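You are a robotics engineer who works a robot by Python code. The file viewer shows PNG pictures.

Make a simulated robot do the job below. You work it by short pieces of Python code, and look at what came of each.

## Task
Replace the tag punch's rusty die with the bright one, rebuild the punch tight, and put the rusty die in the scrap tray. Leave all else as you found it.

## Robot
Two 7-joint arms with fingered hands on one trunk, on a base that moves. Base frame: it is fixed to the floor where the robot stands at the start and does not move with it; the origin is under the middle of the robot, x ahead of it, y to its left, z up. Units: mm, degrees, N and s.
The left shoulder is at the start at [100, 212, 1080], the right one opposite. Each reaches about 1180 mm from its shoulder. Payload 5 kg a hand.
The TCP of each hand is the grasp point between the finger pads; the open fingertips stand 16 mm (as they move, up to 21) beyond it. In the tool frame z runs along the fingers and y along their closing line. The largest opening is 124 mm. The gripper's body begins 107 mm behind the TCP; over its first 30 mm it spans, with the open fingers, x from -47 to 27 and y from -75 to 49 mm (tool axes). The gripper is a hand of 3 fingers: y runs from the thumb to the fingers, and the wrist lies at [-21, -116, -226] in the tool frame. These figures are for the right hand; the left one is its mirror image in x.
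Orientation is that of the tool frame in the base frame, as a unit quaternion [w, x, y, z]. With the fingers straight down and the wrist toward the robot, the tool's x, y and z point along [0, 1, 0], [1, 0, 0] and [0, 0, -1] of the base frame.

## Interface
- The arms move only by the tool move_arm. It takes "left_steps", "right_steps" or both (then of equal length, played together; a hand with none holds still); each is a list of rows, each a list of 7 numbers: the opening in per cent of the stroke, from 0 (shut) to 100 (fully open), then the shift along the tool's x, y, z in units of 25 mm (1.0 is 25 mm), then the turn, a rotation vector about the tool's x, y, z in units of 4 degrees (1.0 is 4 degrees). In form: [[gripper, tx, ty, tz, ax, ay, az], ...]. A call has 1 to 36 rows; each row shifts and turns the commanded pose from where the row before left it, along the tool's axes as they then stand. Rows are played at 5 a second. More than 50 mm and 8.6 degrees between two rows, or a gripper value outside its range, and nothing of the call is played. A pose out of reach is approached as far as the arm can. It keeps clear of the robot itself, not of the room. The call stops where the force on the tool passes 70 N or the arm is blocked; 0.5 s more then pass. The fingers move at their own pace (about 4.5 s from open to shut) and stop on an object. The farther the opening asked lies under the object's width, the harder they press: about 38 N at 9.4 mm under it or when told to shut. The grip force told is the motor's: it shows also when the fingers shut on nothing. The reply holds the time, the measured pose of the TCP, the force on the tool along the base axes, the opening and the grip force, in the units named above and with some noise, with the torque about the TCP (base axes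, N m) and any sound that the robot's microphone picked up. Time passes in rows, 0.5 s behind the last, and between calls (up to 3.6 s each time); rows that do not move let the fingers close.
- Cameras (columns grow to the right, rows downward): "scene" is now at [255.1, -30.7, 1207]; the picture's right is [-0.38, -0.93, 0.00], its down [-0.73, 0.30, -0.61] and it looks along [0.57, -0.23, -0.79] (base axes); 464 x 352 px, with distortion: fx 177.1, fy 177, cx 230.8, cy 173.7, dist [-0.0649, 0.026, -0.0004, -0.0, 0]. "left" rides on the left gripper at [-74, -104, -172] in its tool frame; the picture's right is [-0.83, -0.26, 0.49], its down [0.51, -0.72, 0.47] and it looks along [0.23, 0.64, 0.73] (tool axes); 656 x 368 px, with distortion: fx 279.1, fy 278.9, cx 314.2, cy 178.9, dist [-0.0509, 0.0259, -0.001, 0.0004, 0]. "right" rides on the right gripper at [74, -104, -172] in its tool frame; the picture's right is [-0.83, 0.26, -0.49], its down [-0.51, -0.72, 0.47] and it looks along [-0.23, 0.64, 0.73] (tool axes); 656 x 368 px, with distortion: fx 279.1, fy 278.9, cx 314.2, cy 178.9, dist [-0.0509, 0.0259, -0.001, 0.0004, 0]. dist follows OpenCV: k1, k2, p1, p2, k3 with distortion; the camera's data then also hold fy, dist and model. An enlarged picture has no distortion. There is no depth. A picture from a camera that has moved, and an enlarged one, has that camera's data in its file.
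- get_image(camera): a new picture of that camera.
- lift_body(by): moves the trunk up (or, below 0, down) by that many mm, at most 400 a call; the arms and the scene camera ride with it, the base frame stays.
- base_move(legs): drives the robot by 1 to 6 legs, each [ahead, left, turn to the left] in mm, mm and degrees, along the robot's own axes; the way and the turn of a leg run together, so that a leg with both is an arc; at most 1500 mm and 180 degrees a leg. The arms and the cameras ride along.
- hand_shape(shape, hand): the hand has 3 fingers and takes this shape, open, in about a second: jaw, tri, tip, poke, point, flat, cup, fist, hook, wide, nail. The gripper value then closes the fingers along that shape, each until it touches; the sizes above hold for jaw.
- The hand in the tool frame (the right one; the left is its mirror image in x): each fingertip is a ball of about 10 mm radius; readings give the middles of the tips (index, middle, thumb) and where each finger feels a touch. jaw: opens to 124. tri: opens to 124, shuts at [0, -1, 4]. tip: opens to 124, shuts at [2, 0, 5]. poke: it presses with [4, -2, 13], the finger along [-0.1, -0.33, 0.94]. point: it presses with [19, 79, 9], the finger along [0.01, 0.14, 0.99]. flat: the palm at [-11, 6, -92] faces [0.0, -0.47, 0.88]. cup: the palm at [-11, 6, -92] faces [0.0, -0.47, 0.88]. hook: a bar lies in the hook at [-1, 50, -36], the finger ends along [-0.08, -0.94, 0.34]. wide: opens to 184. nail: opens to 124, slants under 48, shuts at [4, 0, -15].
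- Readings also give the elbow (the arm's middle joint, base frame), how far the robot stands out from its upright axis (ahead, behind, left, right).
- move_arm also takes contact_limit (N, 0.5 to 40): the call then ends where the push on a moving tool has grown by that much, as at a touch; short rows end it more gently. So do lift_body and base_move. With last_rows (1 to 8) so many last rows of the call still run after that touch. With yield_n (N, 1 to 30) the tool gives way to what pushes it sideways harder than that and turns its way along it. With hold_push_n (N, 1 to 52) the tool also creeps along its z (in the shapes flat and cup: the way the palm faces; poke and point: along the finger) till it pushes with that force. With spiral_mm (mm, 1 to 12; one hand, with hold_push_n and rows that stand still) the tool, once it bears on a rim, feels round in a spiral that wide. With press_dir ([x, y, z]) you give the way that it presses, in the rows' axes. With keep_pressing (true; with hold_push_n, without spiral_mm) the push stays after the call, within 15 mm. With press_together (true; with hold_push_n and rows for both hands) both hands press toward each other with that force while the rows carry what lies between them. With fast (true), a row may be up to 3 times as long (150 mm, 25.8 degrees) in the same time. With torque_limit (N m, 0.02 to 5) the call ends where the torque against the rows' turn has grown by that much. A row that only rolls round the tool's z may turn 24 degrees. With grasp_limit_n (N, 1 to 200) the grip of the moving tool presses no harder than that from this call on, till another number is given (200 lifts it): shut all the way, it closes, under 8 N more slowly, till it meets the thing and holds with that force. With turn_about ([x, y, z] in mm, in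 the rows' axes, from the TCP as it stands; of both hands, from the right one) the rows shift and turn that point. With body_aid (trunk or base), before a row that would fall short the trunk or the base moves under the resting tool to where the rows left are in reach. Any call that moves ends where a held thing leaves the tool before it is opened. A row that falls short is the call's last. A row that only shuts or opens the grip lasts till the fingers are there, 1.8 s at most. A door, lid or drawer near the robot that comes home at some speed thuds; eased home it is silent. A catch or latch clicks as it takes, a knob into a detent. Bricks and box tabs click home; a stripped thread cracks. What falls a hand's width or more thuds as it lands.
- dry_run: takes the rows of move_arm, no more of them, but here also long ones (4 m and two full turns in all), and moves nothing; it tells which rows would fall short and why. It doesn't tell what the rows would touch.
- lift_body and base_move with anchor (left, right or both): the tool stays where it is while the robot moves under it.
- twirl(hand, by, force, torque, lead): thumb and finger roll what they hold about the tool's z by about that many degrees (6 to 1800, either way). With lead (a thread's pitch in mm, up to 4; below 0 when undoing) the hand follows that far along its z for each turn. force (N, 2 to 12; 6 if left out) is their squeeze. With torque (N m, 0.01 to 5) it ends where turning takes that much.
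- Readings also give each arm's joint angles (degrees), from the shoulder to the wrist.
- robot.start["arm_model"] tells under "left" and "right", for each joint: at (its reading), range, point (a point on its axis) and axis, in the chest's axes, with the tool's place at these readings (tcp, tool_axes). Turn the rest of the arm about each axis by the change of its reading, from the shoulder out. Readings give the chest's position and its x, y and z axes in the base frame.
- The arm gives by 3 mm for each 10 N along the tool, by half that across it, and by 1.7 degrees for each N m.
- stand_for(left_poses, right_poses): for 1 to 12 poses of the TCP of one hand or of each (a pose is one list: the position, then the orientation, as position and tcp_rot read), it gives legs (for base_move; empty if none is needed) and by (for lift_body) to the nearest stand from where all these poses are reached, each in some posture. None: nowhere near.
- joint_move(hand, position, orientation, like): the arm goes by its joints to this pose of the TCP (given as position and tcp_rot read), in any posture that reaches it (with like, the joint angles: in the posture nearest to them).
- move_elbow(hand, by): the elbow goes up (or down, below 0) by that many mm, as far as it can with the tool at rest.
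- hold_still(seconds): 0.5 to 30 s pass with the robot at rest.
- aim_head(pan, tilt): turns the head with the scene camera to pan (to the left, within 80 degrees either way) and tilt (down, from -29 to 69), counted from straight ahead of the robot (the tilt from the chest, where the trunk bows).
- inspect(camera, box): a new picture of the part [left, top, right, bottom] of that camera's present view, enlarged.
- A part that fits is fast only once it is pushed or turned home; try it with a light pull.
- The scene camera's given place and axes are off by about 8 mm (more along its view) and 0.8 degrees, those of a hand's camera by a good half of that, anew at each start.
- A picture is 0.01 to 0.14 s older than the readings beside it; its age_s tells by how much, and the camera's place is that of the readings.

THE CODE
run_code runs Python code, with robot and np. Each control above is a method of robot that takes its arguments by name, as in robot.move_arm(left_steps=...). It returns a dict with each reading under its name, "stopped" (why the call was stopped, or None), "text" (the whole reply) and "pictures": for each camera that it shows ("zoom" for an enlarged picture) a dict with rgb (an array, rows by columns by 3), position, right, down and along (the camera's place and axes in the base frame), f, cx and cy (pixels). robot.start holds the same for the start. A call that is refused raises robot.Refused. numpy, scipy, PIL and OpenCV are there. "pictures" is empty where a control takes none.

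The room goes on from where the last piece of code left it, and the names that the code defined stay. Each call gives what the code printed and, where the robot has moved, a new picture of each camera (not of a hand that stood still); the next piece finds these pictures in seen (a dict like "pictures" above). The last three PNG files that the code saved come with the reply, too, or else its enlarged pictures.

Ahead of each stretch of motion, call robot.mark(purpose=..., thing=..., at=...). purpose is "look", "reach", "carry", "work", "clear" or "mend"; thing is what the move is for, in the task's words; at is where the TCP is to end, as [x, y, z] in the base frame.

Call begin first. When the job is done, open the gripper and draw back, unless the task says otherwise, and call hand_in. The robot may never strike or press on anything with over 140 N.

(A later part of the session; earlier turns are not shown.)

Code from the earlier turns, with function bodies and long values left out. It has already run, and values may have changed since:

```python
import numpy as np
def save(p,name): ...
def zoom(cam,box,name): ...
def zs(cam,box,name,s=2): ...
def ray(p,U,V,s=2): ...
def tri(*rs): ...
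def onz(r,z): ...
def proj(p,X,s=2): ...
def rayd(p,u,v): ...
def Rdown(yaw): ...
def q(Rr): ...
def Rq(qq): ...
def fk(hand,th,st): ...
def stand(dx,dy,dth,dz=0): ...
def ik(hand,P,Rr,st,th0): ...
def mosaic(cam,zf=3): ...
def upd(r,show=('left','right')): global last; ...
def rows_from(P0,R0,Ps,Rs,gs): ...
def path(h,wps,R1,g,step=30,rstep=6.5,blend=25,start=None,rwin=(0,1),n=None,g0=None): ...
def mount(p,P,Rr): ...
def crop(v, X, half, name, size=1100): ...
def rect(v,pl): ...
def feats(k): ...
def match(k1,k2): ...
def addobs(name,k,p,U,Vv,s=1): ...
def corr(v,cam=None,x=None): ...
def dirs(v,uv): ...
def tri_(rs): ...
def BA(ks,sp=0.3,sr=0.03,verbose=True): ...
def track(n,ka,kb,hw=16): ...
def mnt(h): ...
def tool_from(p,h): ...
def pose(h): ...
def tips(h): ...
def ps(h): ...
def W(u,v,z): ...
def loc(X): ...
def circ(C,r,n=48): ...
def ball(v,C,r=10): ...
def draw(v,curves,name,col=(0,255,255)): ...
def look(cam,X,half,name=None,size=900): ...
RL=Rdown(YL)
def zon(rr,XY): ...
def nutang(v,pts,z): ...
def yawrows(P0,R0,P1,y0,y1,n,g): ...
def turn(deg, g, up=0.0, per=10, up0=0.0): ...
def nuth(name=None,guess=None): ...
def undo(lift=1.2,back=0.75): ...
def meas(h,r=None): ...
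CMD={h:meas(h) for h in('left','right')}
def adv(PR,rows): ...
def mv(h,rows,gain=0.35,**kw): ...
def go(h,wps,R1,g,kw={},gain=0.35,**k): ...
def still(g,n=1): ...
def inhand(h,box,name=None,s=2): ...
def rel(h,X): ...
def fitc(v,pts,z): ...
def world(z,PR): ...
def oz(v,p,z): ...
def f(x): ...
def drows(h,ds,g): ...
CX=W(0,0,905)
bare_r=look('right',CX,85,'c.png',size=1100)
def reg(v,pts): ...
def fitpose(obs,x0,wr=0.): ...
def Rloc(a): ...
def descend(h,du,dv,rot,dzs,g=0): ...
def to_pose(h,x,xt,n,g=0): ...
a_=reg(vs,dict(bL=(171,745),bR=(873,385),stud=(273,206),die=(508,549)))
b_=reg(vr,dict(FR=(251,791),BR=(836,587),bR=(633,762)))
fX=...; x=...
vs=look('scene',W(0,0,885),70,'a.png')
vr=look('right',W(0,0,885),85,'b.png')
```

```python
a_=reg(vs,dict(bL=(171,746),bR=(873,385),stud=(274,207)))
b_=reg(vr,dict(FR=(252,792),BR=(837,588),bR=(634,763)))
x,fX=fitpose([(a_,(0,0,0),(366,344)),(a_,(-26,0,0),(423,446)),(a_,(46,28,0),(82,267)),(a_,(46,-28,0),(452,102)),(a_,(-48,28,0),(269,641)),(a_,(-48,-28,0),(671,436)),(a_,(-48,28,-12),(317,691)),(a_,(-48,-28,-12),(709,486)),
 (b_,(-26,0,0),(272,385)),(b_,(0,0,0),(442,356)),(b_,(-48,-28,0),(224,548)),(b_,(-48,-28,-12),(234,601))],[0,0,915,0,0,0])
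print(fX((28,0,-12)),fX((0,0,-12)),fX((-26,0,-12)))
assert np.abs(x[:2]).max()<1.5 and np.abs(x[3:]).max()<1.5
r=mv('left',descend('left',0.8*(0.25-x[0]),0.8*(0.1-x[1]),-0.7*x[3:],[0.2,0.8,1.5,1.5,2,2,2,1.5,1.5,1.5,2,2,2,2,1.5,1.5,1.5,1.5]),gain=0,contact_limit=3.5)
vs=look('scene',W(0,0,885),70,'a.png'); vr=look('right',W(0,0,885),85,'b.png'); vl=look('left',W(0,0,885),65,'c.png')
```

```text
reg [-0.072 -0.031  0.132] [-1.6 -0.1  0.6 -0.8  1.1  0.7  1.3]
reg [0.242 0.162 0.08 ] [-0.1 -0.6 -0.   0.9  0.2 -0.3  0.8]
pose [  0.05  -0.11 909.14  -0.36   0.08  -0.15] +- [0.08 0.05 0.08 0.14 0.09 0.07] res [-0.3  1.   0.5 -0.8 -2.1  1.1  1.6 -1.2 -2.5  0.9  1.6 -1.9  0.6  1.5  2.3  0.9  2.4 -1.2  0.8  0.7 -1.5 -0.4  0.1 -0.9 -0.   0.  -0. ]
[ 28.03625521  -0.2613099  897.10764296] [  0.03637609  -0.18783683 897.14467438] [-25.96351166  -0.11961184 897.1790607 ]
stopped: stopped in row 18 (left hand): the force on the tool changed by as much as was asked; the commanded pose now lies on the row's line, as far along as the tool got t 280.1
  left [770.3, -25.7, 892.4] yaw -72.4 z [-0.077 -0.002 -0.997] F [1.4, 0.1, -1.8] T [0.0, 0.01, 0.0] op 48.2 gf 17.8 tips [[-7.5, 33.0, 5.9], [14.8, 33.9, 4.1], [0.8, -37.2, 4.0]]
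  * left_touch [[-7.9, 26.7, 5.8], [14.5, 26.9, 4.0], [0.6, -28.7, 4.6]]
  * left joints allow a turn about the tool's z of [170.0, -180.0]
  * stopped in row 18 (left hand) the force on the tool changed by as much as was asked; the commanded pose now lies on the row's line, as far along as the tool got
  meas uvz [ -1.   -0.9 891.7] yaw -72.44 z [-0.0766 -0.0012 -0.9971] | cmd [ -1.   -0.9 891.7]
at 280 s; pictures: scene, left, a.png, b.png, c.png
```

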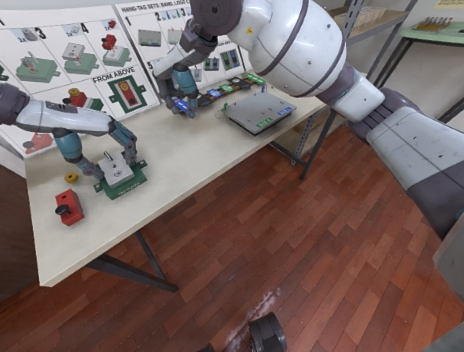

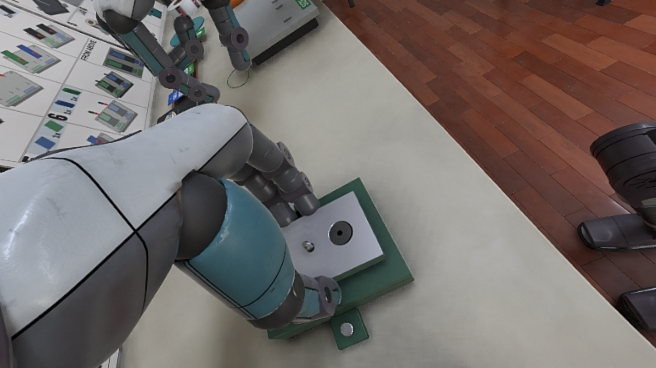

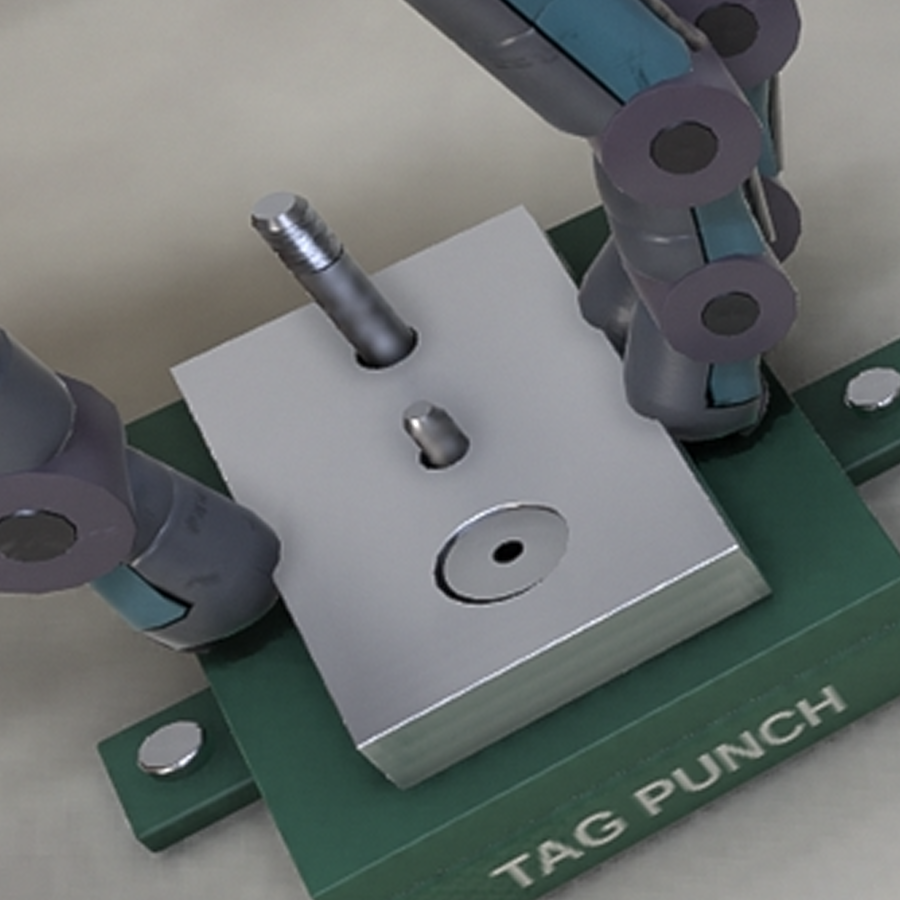

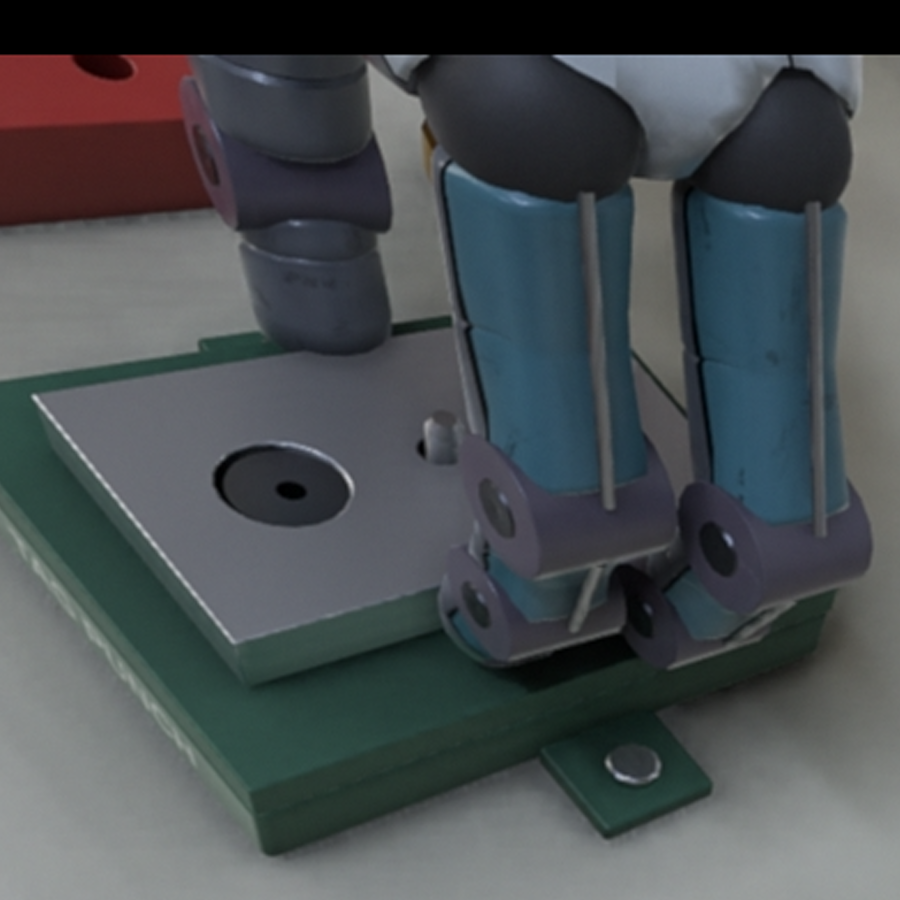

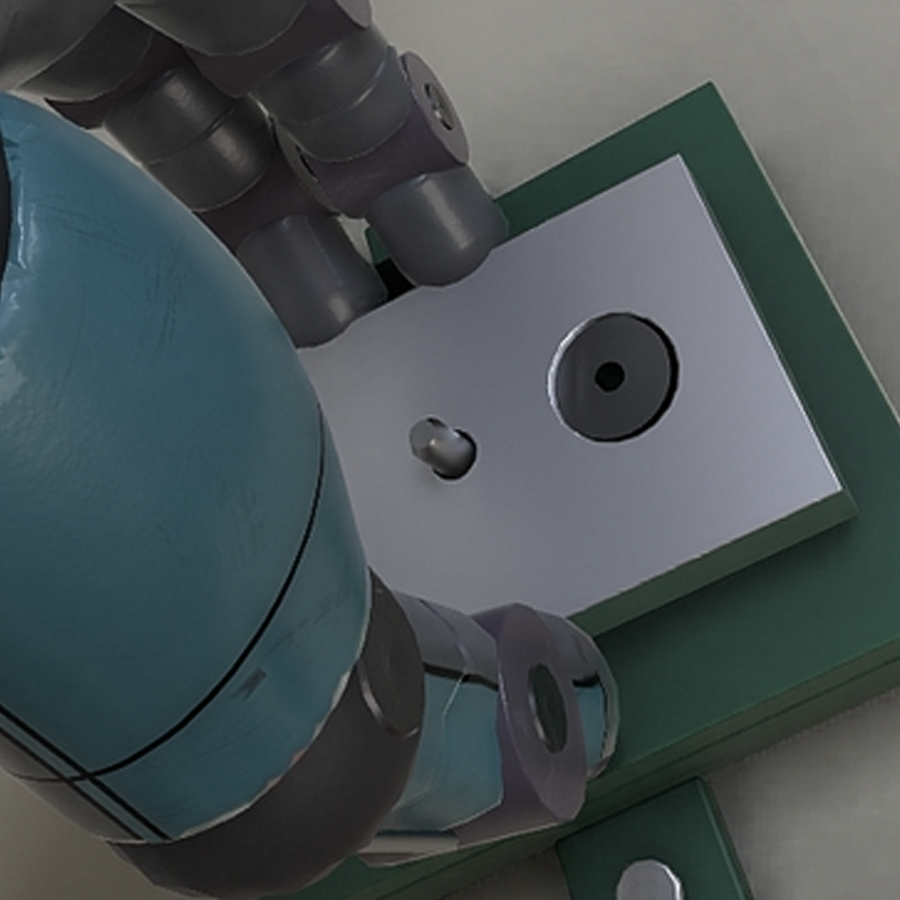

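```python
robot.mark(purpose='clear',thing='plate of the tag punch',at=W(-1,-1,930).tolist())
r=mv('left',[[53,0,0,-0.3/25,0,0,0]]+still(53),gain=0)
Ph=W(-22.8,121.0,868.8); P0=CMD['left'][0]
robot.mark(purpose='reach',thing='red head of the tag punch',at=Ph.tolist())
r=go('left',[[P0[0],P0[1],950],[Ph[0],Ph[1],950],Ph],RL,39,step=22,blend=35,g0=53,rwin=(0.1,0.8))
vs=look('scene',W(0,0,885),70,'a.png'); vr=look('right',W(0,0,885),85,'b.png'); vl=look('left',W(-22.3,120.6,865),60,'c.png')
```

```text
stopped: None t 281.8
  left [769.8, -24.9, 891.4] yaw -72.6 z [-0.077 -0.002 -0.997] F [0.2, -0.7, -0.2] T [-0.02, 0.0, -0.06] op 67.0 gf 0.0 tips [[-8.3, 41.5, 4.5], [14.9, 44.9, 4.2], [0.3, -43.4, 3.2]]
  * left_touch [None, [19.6, 42.9, 15.4], None]
  * left joints allow a turn about the tool's z of [170.0, -180.0]
  meas uvz [ -1.1  -0.8 891.2] yaw -72.52 z [-0.0761 -0.0012 -0.9971] | cmd [ -1.   -0.9 892. ]
stopped: None t 284.8
  left [711.9, 82.5, 866.4] yaw -71.6 z [-0.003 -0.005 -1.   ] F [0.1, 0.0, -0.3] T [-0.03, -0.01, 0.04] op 48.4 gf 0.0 tips [[-9.1, 34.5, 4.9], [15.3, 34.9, 4.4], [-0.1, -35.1, 4.8]]
  * left joints allow a turn about the tool's z of [180.0, -50.0]
  meas uvz [-22.1 120.7 866.4] yaw -71.62 z [-0.0034 -0.0036 -1.    ] | cmd [-22.5 120.9 868. ]
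at 285 s; pictures: scene, left, a.png, b.png, c.png
```

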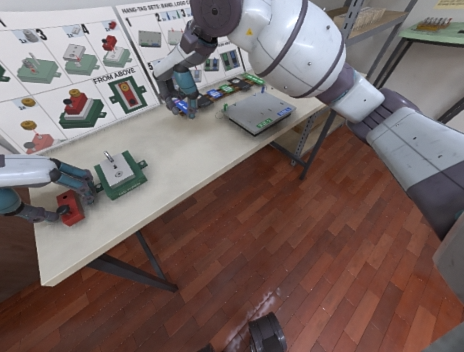

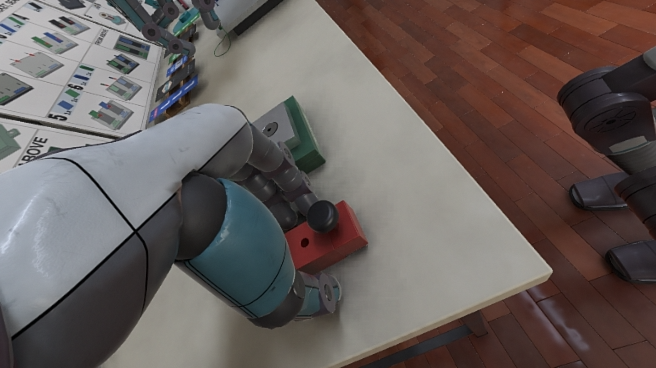

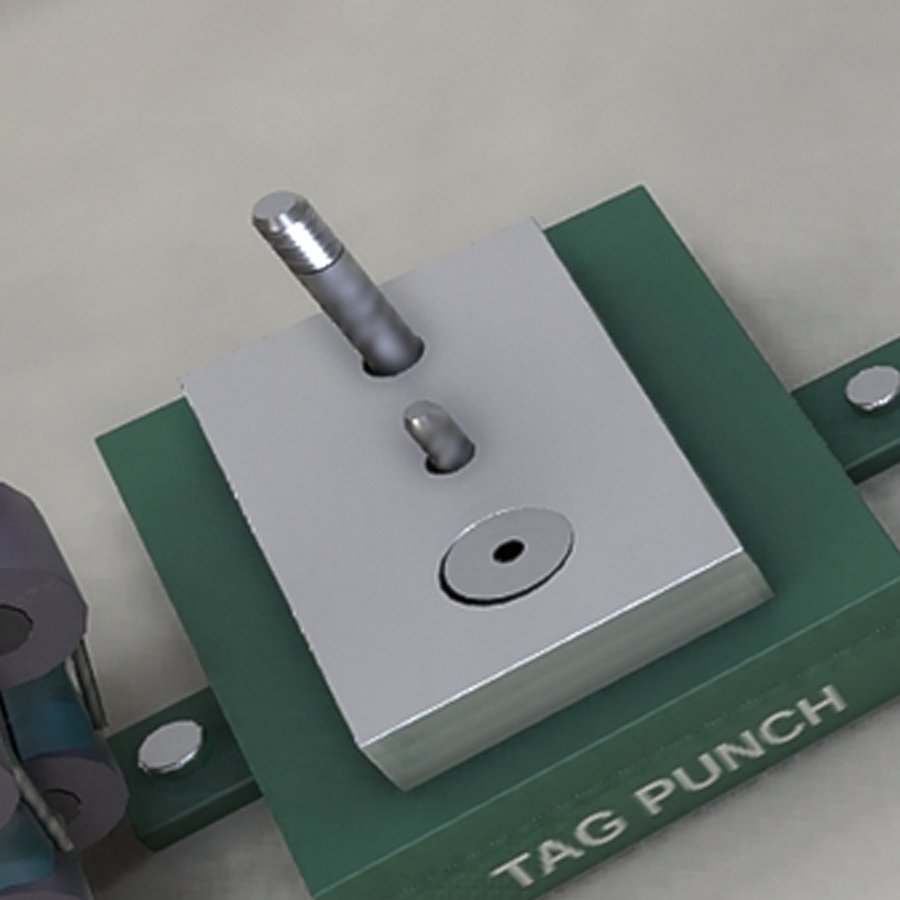

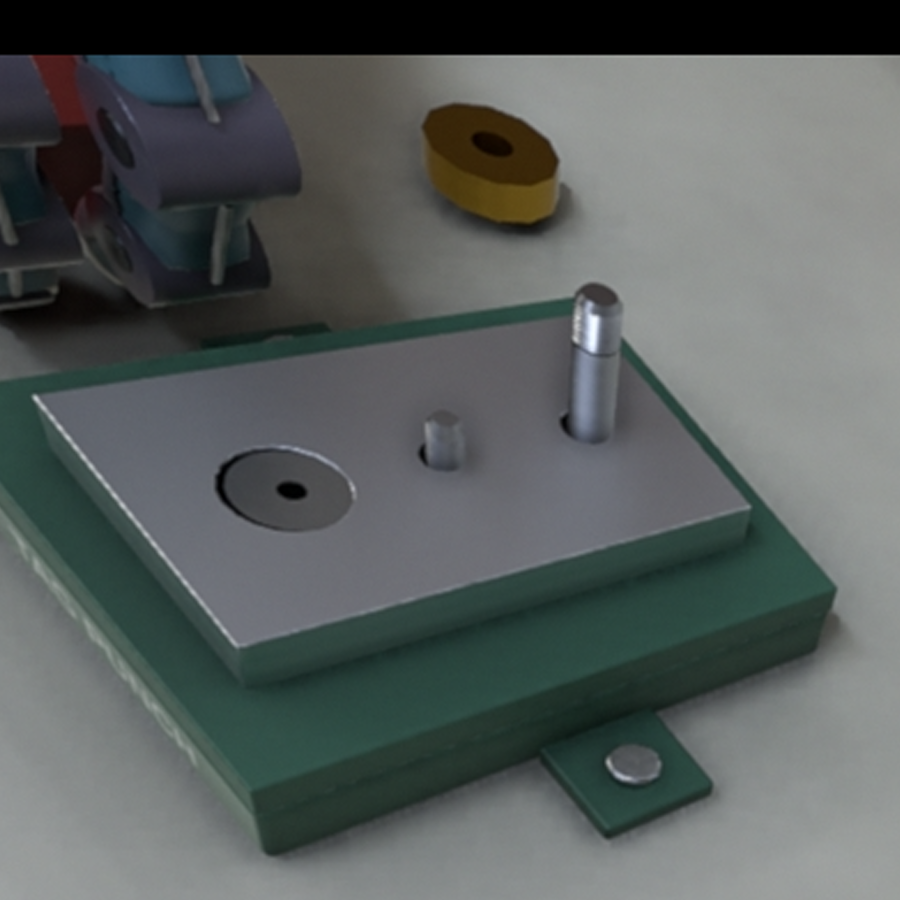

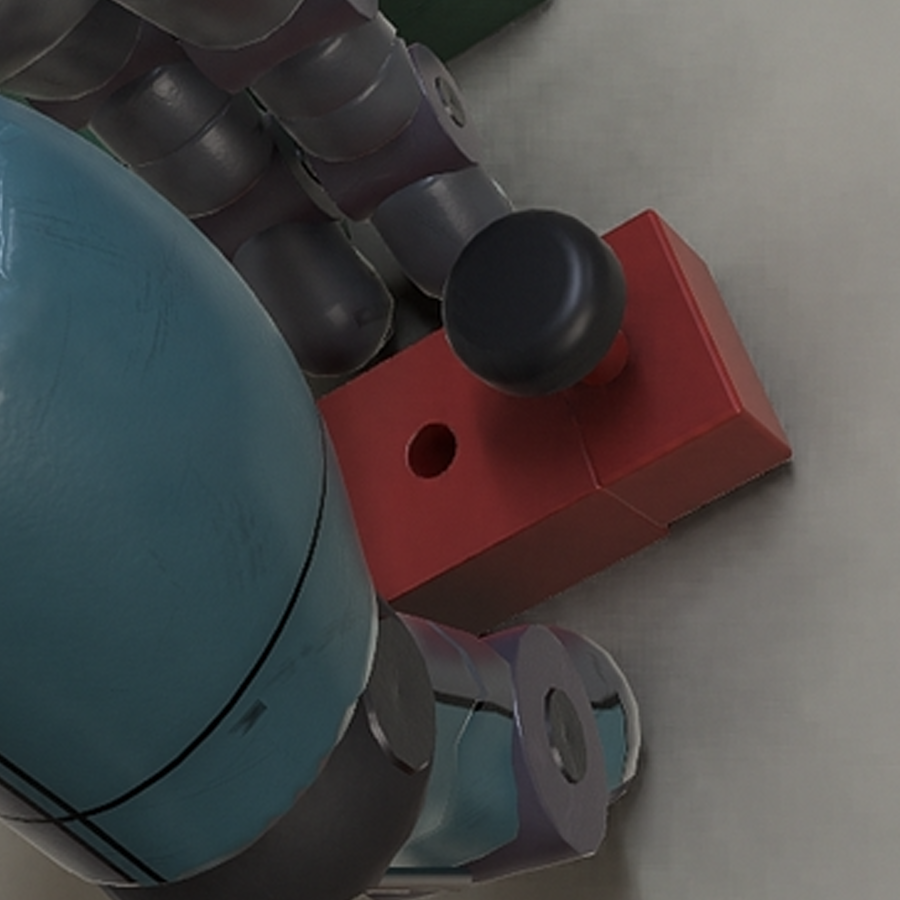

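```python
a_=reg(vs,dict(bL=(170,745),bR=(873,385),stud=(274,205),BL=(95,439),BR=(642,185)))
b_=reg(vr,dict(FR=(252,792),BR=(837,588),bR=(634,762),stud=(599,295),pin=(443,417)))
x,fX=fitpose([(a_,(46,28,0),(180,382)),(a_,(46,-28,0),(531,216)),(a_,(-48,28,0),(361,746)),(a_,(-48,-28,0),(742,548)),(b_,(-48,-28,0),(239,648)),(b_,(-48,28,0),(33,396)),(b_,(46,-28,0),(750,507))],[0,0,884,0,0,0])
CMD['left']=meas('left')
r=mv('left',[[30,0,0,-1.5/25,0,0,0]]+still(0,2),gain=0,grasp_limit_n=22)
robot.mark(purpose='carry',thing='red head of the tag punch',at=W(0,0,903).tolist())
assert 22<r['left_opening']<34
P0=CMD['left'][0]
r=go('left',[[P0[0],P0[1],950],W(-0.2,-0.3,950),W(-0.2,-0.3,940.5)],RL,0,step=20,blend=30)
vs=look('scene',CX,75,'a.png',size=1100); vr=look('right',CX,85,'b.png',size=1100); vl=look('left',W(-15,0,915),65,'c.png',size=1100)
```

```text
reg [-0.032 -0.026  0.038] [-1.3 -0.6  0.9 -1.   1.4  1.3 -0.3  0.6 -0.5 -0.5  0.4]
reg [0.19  0.166 0.105] [-0.3 -1.3 -0.4 -0.1 -0.1 -0.2 -0.3  0.5  1.   0.8  1.1]
pose [ -0.07   0.77 883.73  -0.42   0.39  -0.41] +- [0.09 0.07 0.11 0.16 0.1  0.07] res [-1.3 -0.8  1.   0.9 -0.3  2.6  1.6 -1.7  0.  -1.6 -0.  -0.1  1.2  0.8 -0.   0.  -0. ]
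stopped: None t 286.5
  left [709.9, 85.5, 867.4] yaw -71.7 z [-0.002 -0.002 -1.   ] F [0.1, 1.0, -0.2] T [-0.03, -0.01, 0.01] op 27.2 gf 21.6 tips [[-8.4, 23.8, 4.9], [15.7, 24.0, 5.0], [0.1, -22.9, 3.7]]
  * left_mean force [-0.75, 0.79, 0.13]
  * left_touch [[-7.9, 17.6, 5.7], [16.5, 16.6, 4.6], [0.1, -15.1, 2.9]]
  * right_mean force [0.08, 0.09, -0.15]
  * left joints allow a turn about the tool's z of [180.0, -50.0]
  meas uvz [-23.2 122.8 868.4] yaw -71.72 z [-0.003  -0.0024 -1.    ] | cmd [-22.1 120.7 867.9]
stopped: None t 289.3
  left [768.8, -22.9, 941.0] yaw -71.4 z [ 0.    -0.002 -1.   ] F [-0.7, 0.0, -3.7] T [-0.01, -0.01, -0.03] op 27.4 gf 22.2 tips [[-8.4, 23.8, 4.9], [14.7, 24.3, 4.6], [0.1, -22.9, 3.7]]
  * left_touch [[-8.0, 16.3, 4.9], [14.7, 17.1, 4.7], [0.1, -15.4, 2.6]]
  * left joints allow a turn about the tool's z of [180.0, -170.0]
  meas uvz [ -1.1   1.7 940.8] yaw -71.31 z [ 0.0007 -0.0035 -1.    ] | cmd [ -0.5   0.4 940.6]
at 289 s; pictures: scene, left, a.png, b.png, c.png
```

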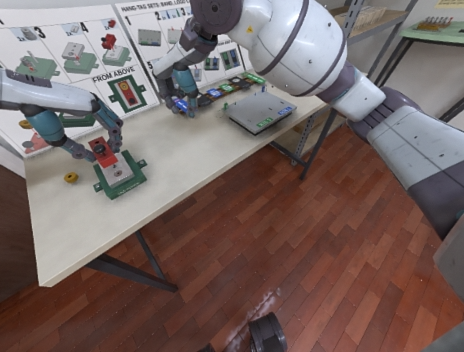

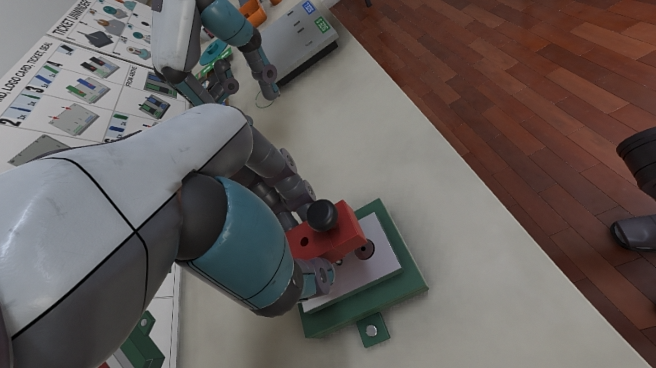

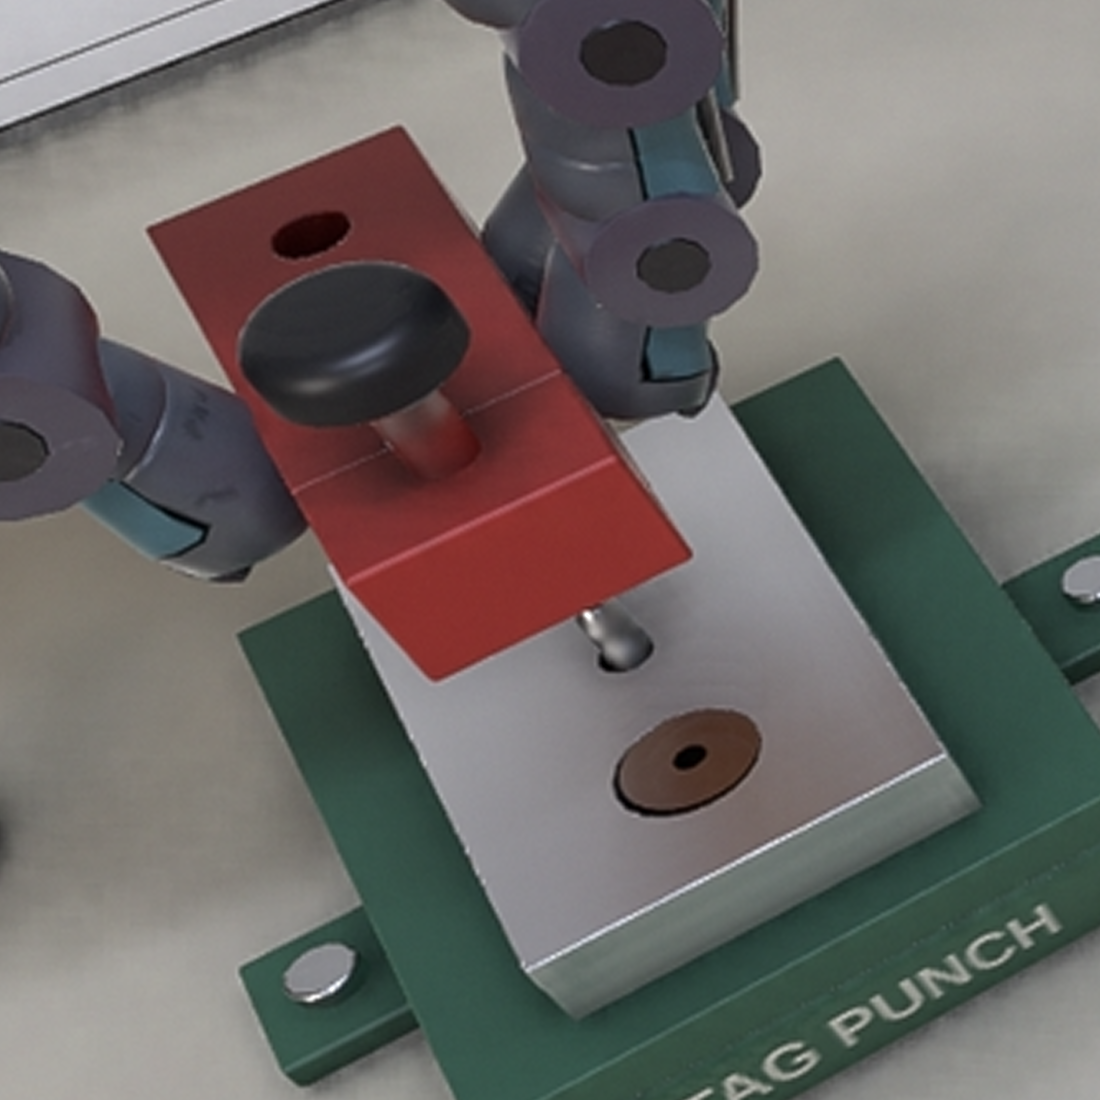

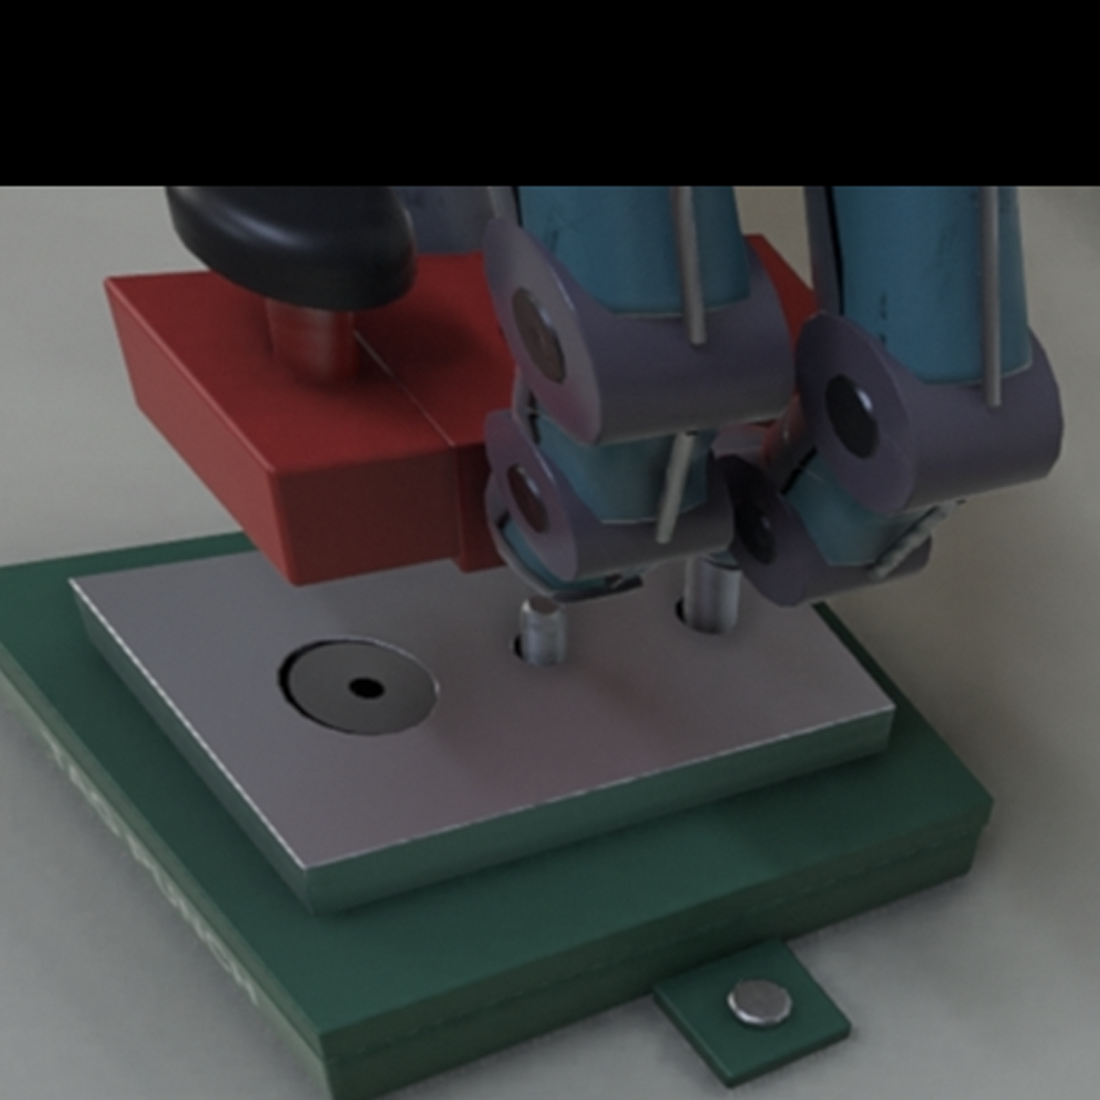

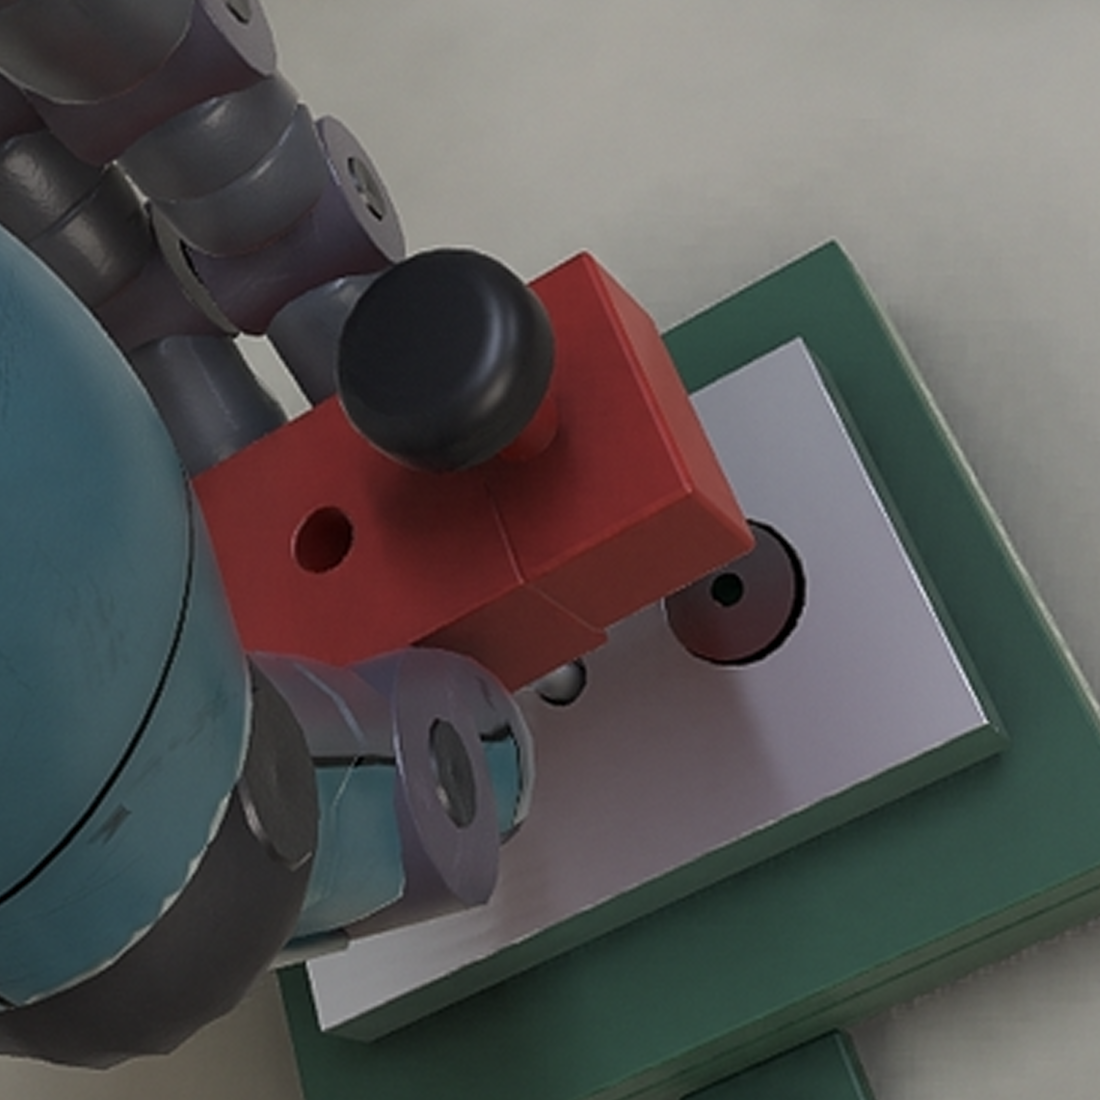

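```python
a_=reg(vs,dict(BL=(238,635),BR=(836,357),bL=(320,970),die=(689,756)))
b_=reg(vr,dict(FR=(320,1035),BR=(993,799),bR=(759,999),pin=(541,605)))
c_=reg(vl,dict(FR=(833,239),die=(727,589)))
x,fX=fitpose([(a_,(28,0,0),(311,234)),(a_,(44,16,0),(147,230)),(a_,(44,-16,0),(399,125)),(a_,(-39.8,15.8,0),(347,583)),(a_,(-39.8,-15.8,0),(618,458)),(a_,(-39.8,15.8,-19),(434,683)),(a_,(-39.8,-15.8,-19),(693,556)),
 (b_,(-39.8,15.8,0),(104,279)),(b_,(-39.8,-15.8,0),(271,473)),(b_,(44,16,0),(760,234)),(b_,(-39.8,-15.8,-19),(293,587)),
 (c_,(0,0,0),(323,539)),(c_,(-39.8,-15.8,0),(587,251)),(c_,(-39.8,15.8,0),(690,489)),(c_,(-39.8,15.8,-19),(755,546))],[0,0,942,0,0,0])
print(fX((28,0,0)),fX((28,0,-22)),fX((0,0,-22)))
```

```text
reg [-0.088  0.003  0.127] [-1.6  0.5  1.  -1.2 -2.3 -0.5  3.6  1.1  1.3]
reg [0.098 0.271 0.132] [-0.2 -1.1 -0.2  0.8  0.7  1.2 -0.1 -0.8  1.3]
reg [ 0.008 -0.072  0.03 ] [ 0.3  0.6 -0.3 -0.6  0.3]
pose [  0.64   0.21 942.63   0.5   -0.23   0.92] +- [0.04 0.04 0.05 0.14 0.07 0.05] res [ 0.5  1.4 -3.2 -1.   2.5 -1.5 -3.   0.3  0.7 -3.1  3.3  3.9  4.8  4.  -1.5 -5.6  2.2 -3.2  2.5  0.2  2.7  3.2  0.1  0.2 -2.3 -2.4  0.9 -0.1  2.9  3.2  0.
 -0.   0. ]
[ 28.63611339   0.65385343 942.74121686] [ 28.72355404   0.8477531  920.74224513] [  0.7273557    0.40098224 920.62702909]
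at 289 s; pictures: none, as the robot has not moved
```

```python
r=mv('left',descend('left',-0.6,-0.15,(-0.4,0.2,-0.9),[0.3,0.9,1.3,1.5,1.5,2,2,2,2,2,2.5,2.5,2]),gain=0,contact_limit=3.5)
vs=look('scene',CX,75,'a.png',size=1100); vr=look('right',CX,85,'b.png',size=1100)
```

```text
stopped: None t 292.2
  left [769.4, -24.4, 918.9] yaw -72.2 z [ 0.003 -0.004 -1.   ] F [-0.3, -0.1, -2.2] T [0.0, 0.02, 0.01] op 27.3 gf 21.8 tips [[-8.4, 23.8, 4.9], [14.7, 24.3, 4.6], [-1.2, -21.6, 2.7]]
  * left_touch [[-8.4, 16.0, 5.1], [14.6, 17.1, 5.5], [-1.0, -15.3, 2.7]]
  * left joints allow a turn about the tool's z of [180.0, -160.0]
  meas uvz [ -1.4   0.2 918.5] yaw -72.09 z [ 0.002  -0.0035 -1.    ] | cmd [ -1.1   0.2 918.1]
at 292 s; pictures: scene, left, a.png, b.png
```

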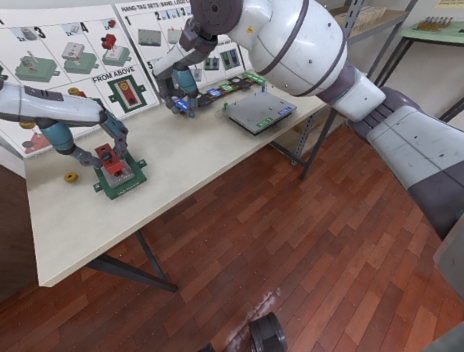

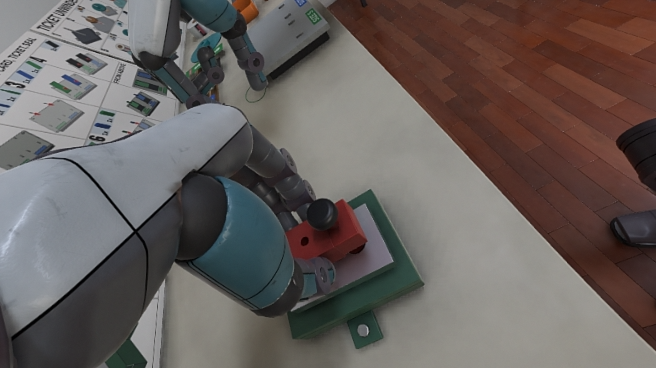

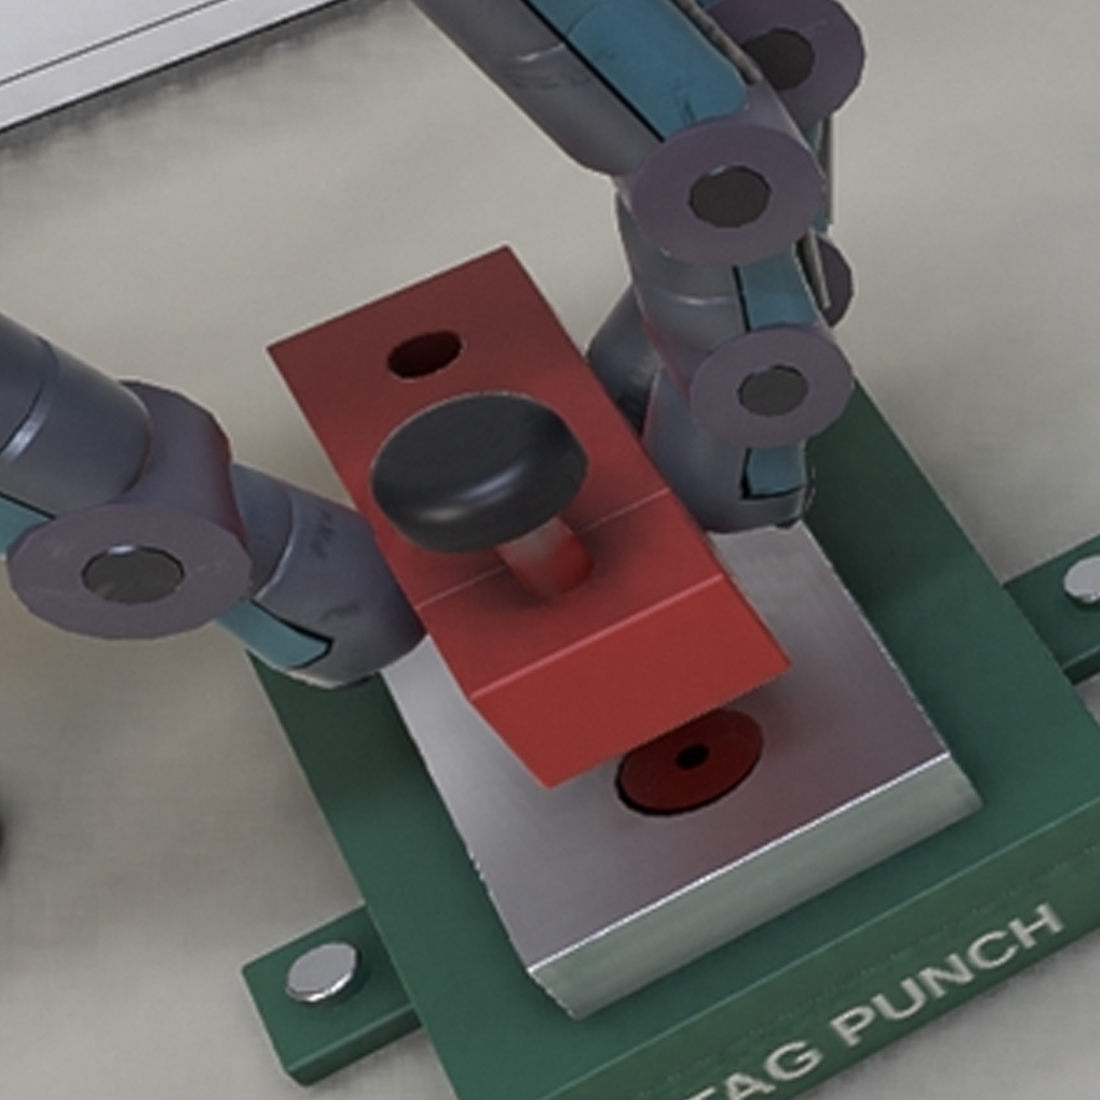

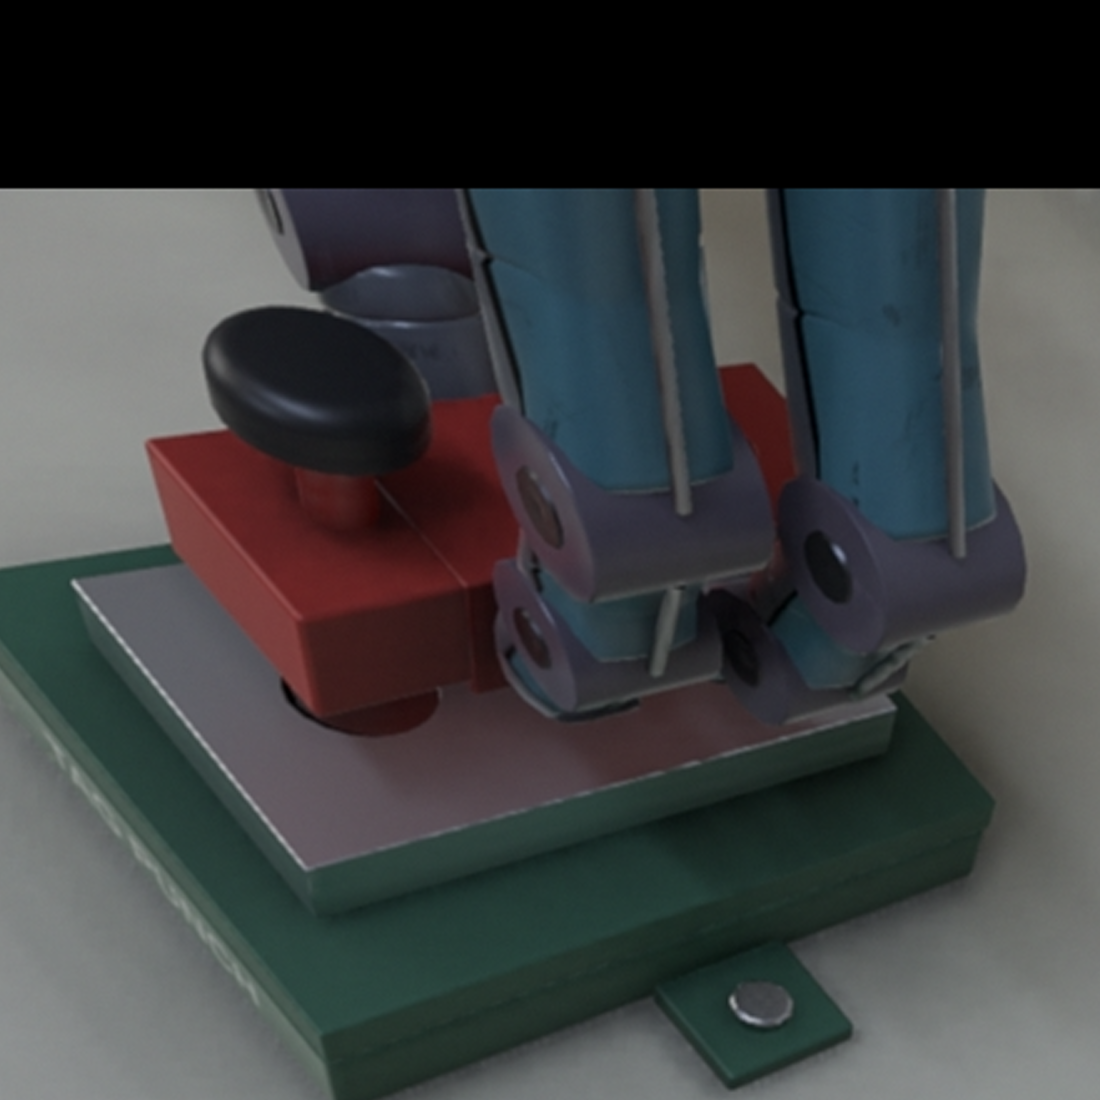

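```python
a_=reg(vs,dict(bL=(321,970),die=(691,756),BL=(240,635),BR=(838,357)))
b_=reg(vr,dict(FR=(323,1036),BR=(995,801),bR=(761,1001)))
x,fX=fitpose([(a_,(28,0,0),(424,354)),(a_,(44,16,0),(266,349)),(a_,(44,-16,0),(507,244)),(a_,(-39.8,15.8,0),(470,698)),(a_,(-39.8,-15.8,0),(724,574)),(a_,(-39.8,15.8,-19),(548,789)),(a_,(-39.8,-15.8,-19),(791,664)),
 (b_,(-39.8,15.8,0),(145,441)),(b_,(-39.8,-15.8,0),(301,621)),(b_,(44,16,0),(753,363)),(b_,(-39.8,-15.8,-19),(318,718))],[0,0,920,0,0,0])
print(fX((28,0,0)),fX((28,0,-22)),fX((0,0,-22)))
assert np.abs(x[:2]).max()<1.5 and np.abs(x[3:]).max()<1.5
r=mv('left',descend('left',0.6*(0.1-x[0]),0.6*(0.0-x[1]),-0.5*x[3:],[0.5,1.2,1.5,1.5,1.5,2,2,2,1.5,1.5,1,1,1,1]),gain=0,contact_limit=5)
vs=look('scene',W(0,0,900),60,'a.png'); vr=look('right',CX,85,'b.png',size=1100); vl=look('left',W(0,0,900),60,'c.png')
```

```text
reg [-0.069 -0.016  0.1  ] [-1.6 -0.6  3.   1.2 -1.7  0.4  0.9 -1.   1. ]
reg [0.148 0.218 0.117] [-0.6 -1.1 -0.1  0.5  0.9  0.6  1.2]
pose [ -0.14  -1.23 920.96   0.72  -0.21   0.96] +- [0.06 0.05 0.07 0.17 0.08 0.06] res [ 0.7  0.7 -2.2 -0.9  0.4 -0.2 -3.1 -0.2  1.3 -2.1  2.7  3.5  5.4  4.2 -0.5 -4.9  0.7 -3.   1.5  0.2  2.5  1.3  0.  -0.   0. ]
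[ 27.85205635  -0.75985457 921.06698334] [ 27.930067    -0.48302502 899.06886342] [ -0.06582846  -0.95076161 898.9636971 ]
stopped: stopped in row 12 (left hand): the force on the tool changed by as much as was asked; the commanded pose now lies on the row's line, as far along as the tool got t 295.2
  left [768.8, -23.3, 903.7] yaw -72.6 z [ 0.006 -0.013 -1.   ] F [-0.3, -0.1, -2.4] T [0.02, -0.05, 0.03] op 26.3 gf 21.9 tips [[-9.1, 23.5, 5.1], [16.0, 22.8, 5.0], [-1.4, -22.8, 4.4]]
  * left_touch [[-8.9, 16.4, 3.9], [15.7, 15.8, 5.3], [-0.1, -15.1, 4.1]]
  * left joints allow a turn about the tool's z of [180.0, -160.0]
  * stopped in row 12 (left hand) the force on the tool changed by as much as was asked; the commanded pose now lies on the row's line, as far along as the tool got
  meas uvz [ -2.4   1.4 904.1] yaw -72.67 z [ 0.0064 -0.0141 -0.9999] | cmd [ -2.4   1.4 904.1]
at 295 s; pictures: scene, left, a.png, b.png, c.png
```

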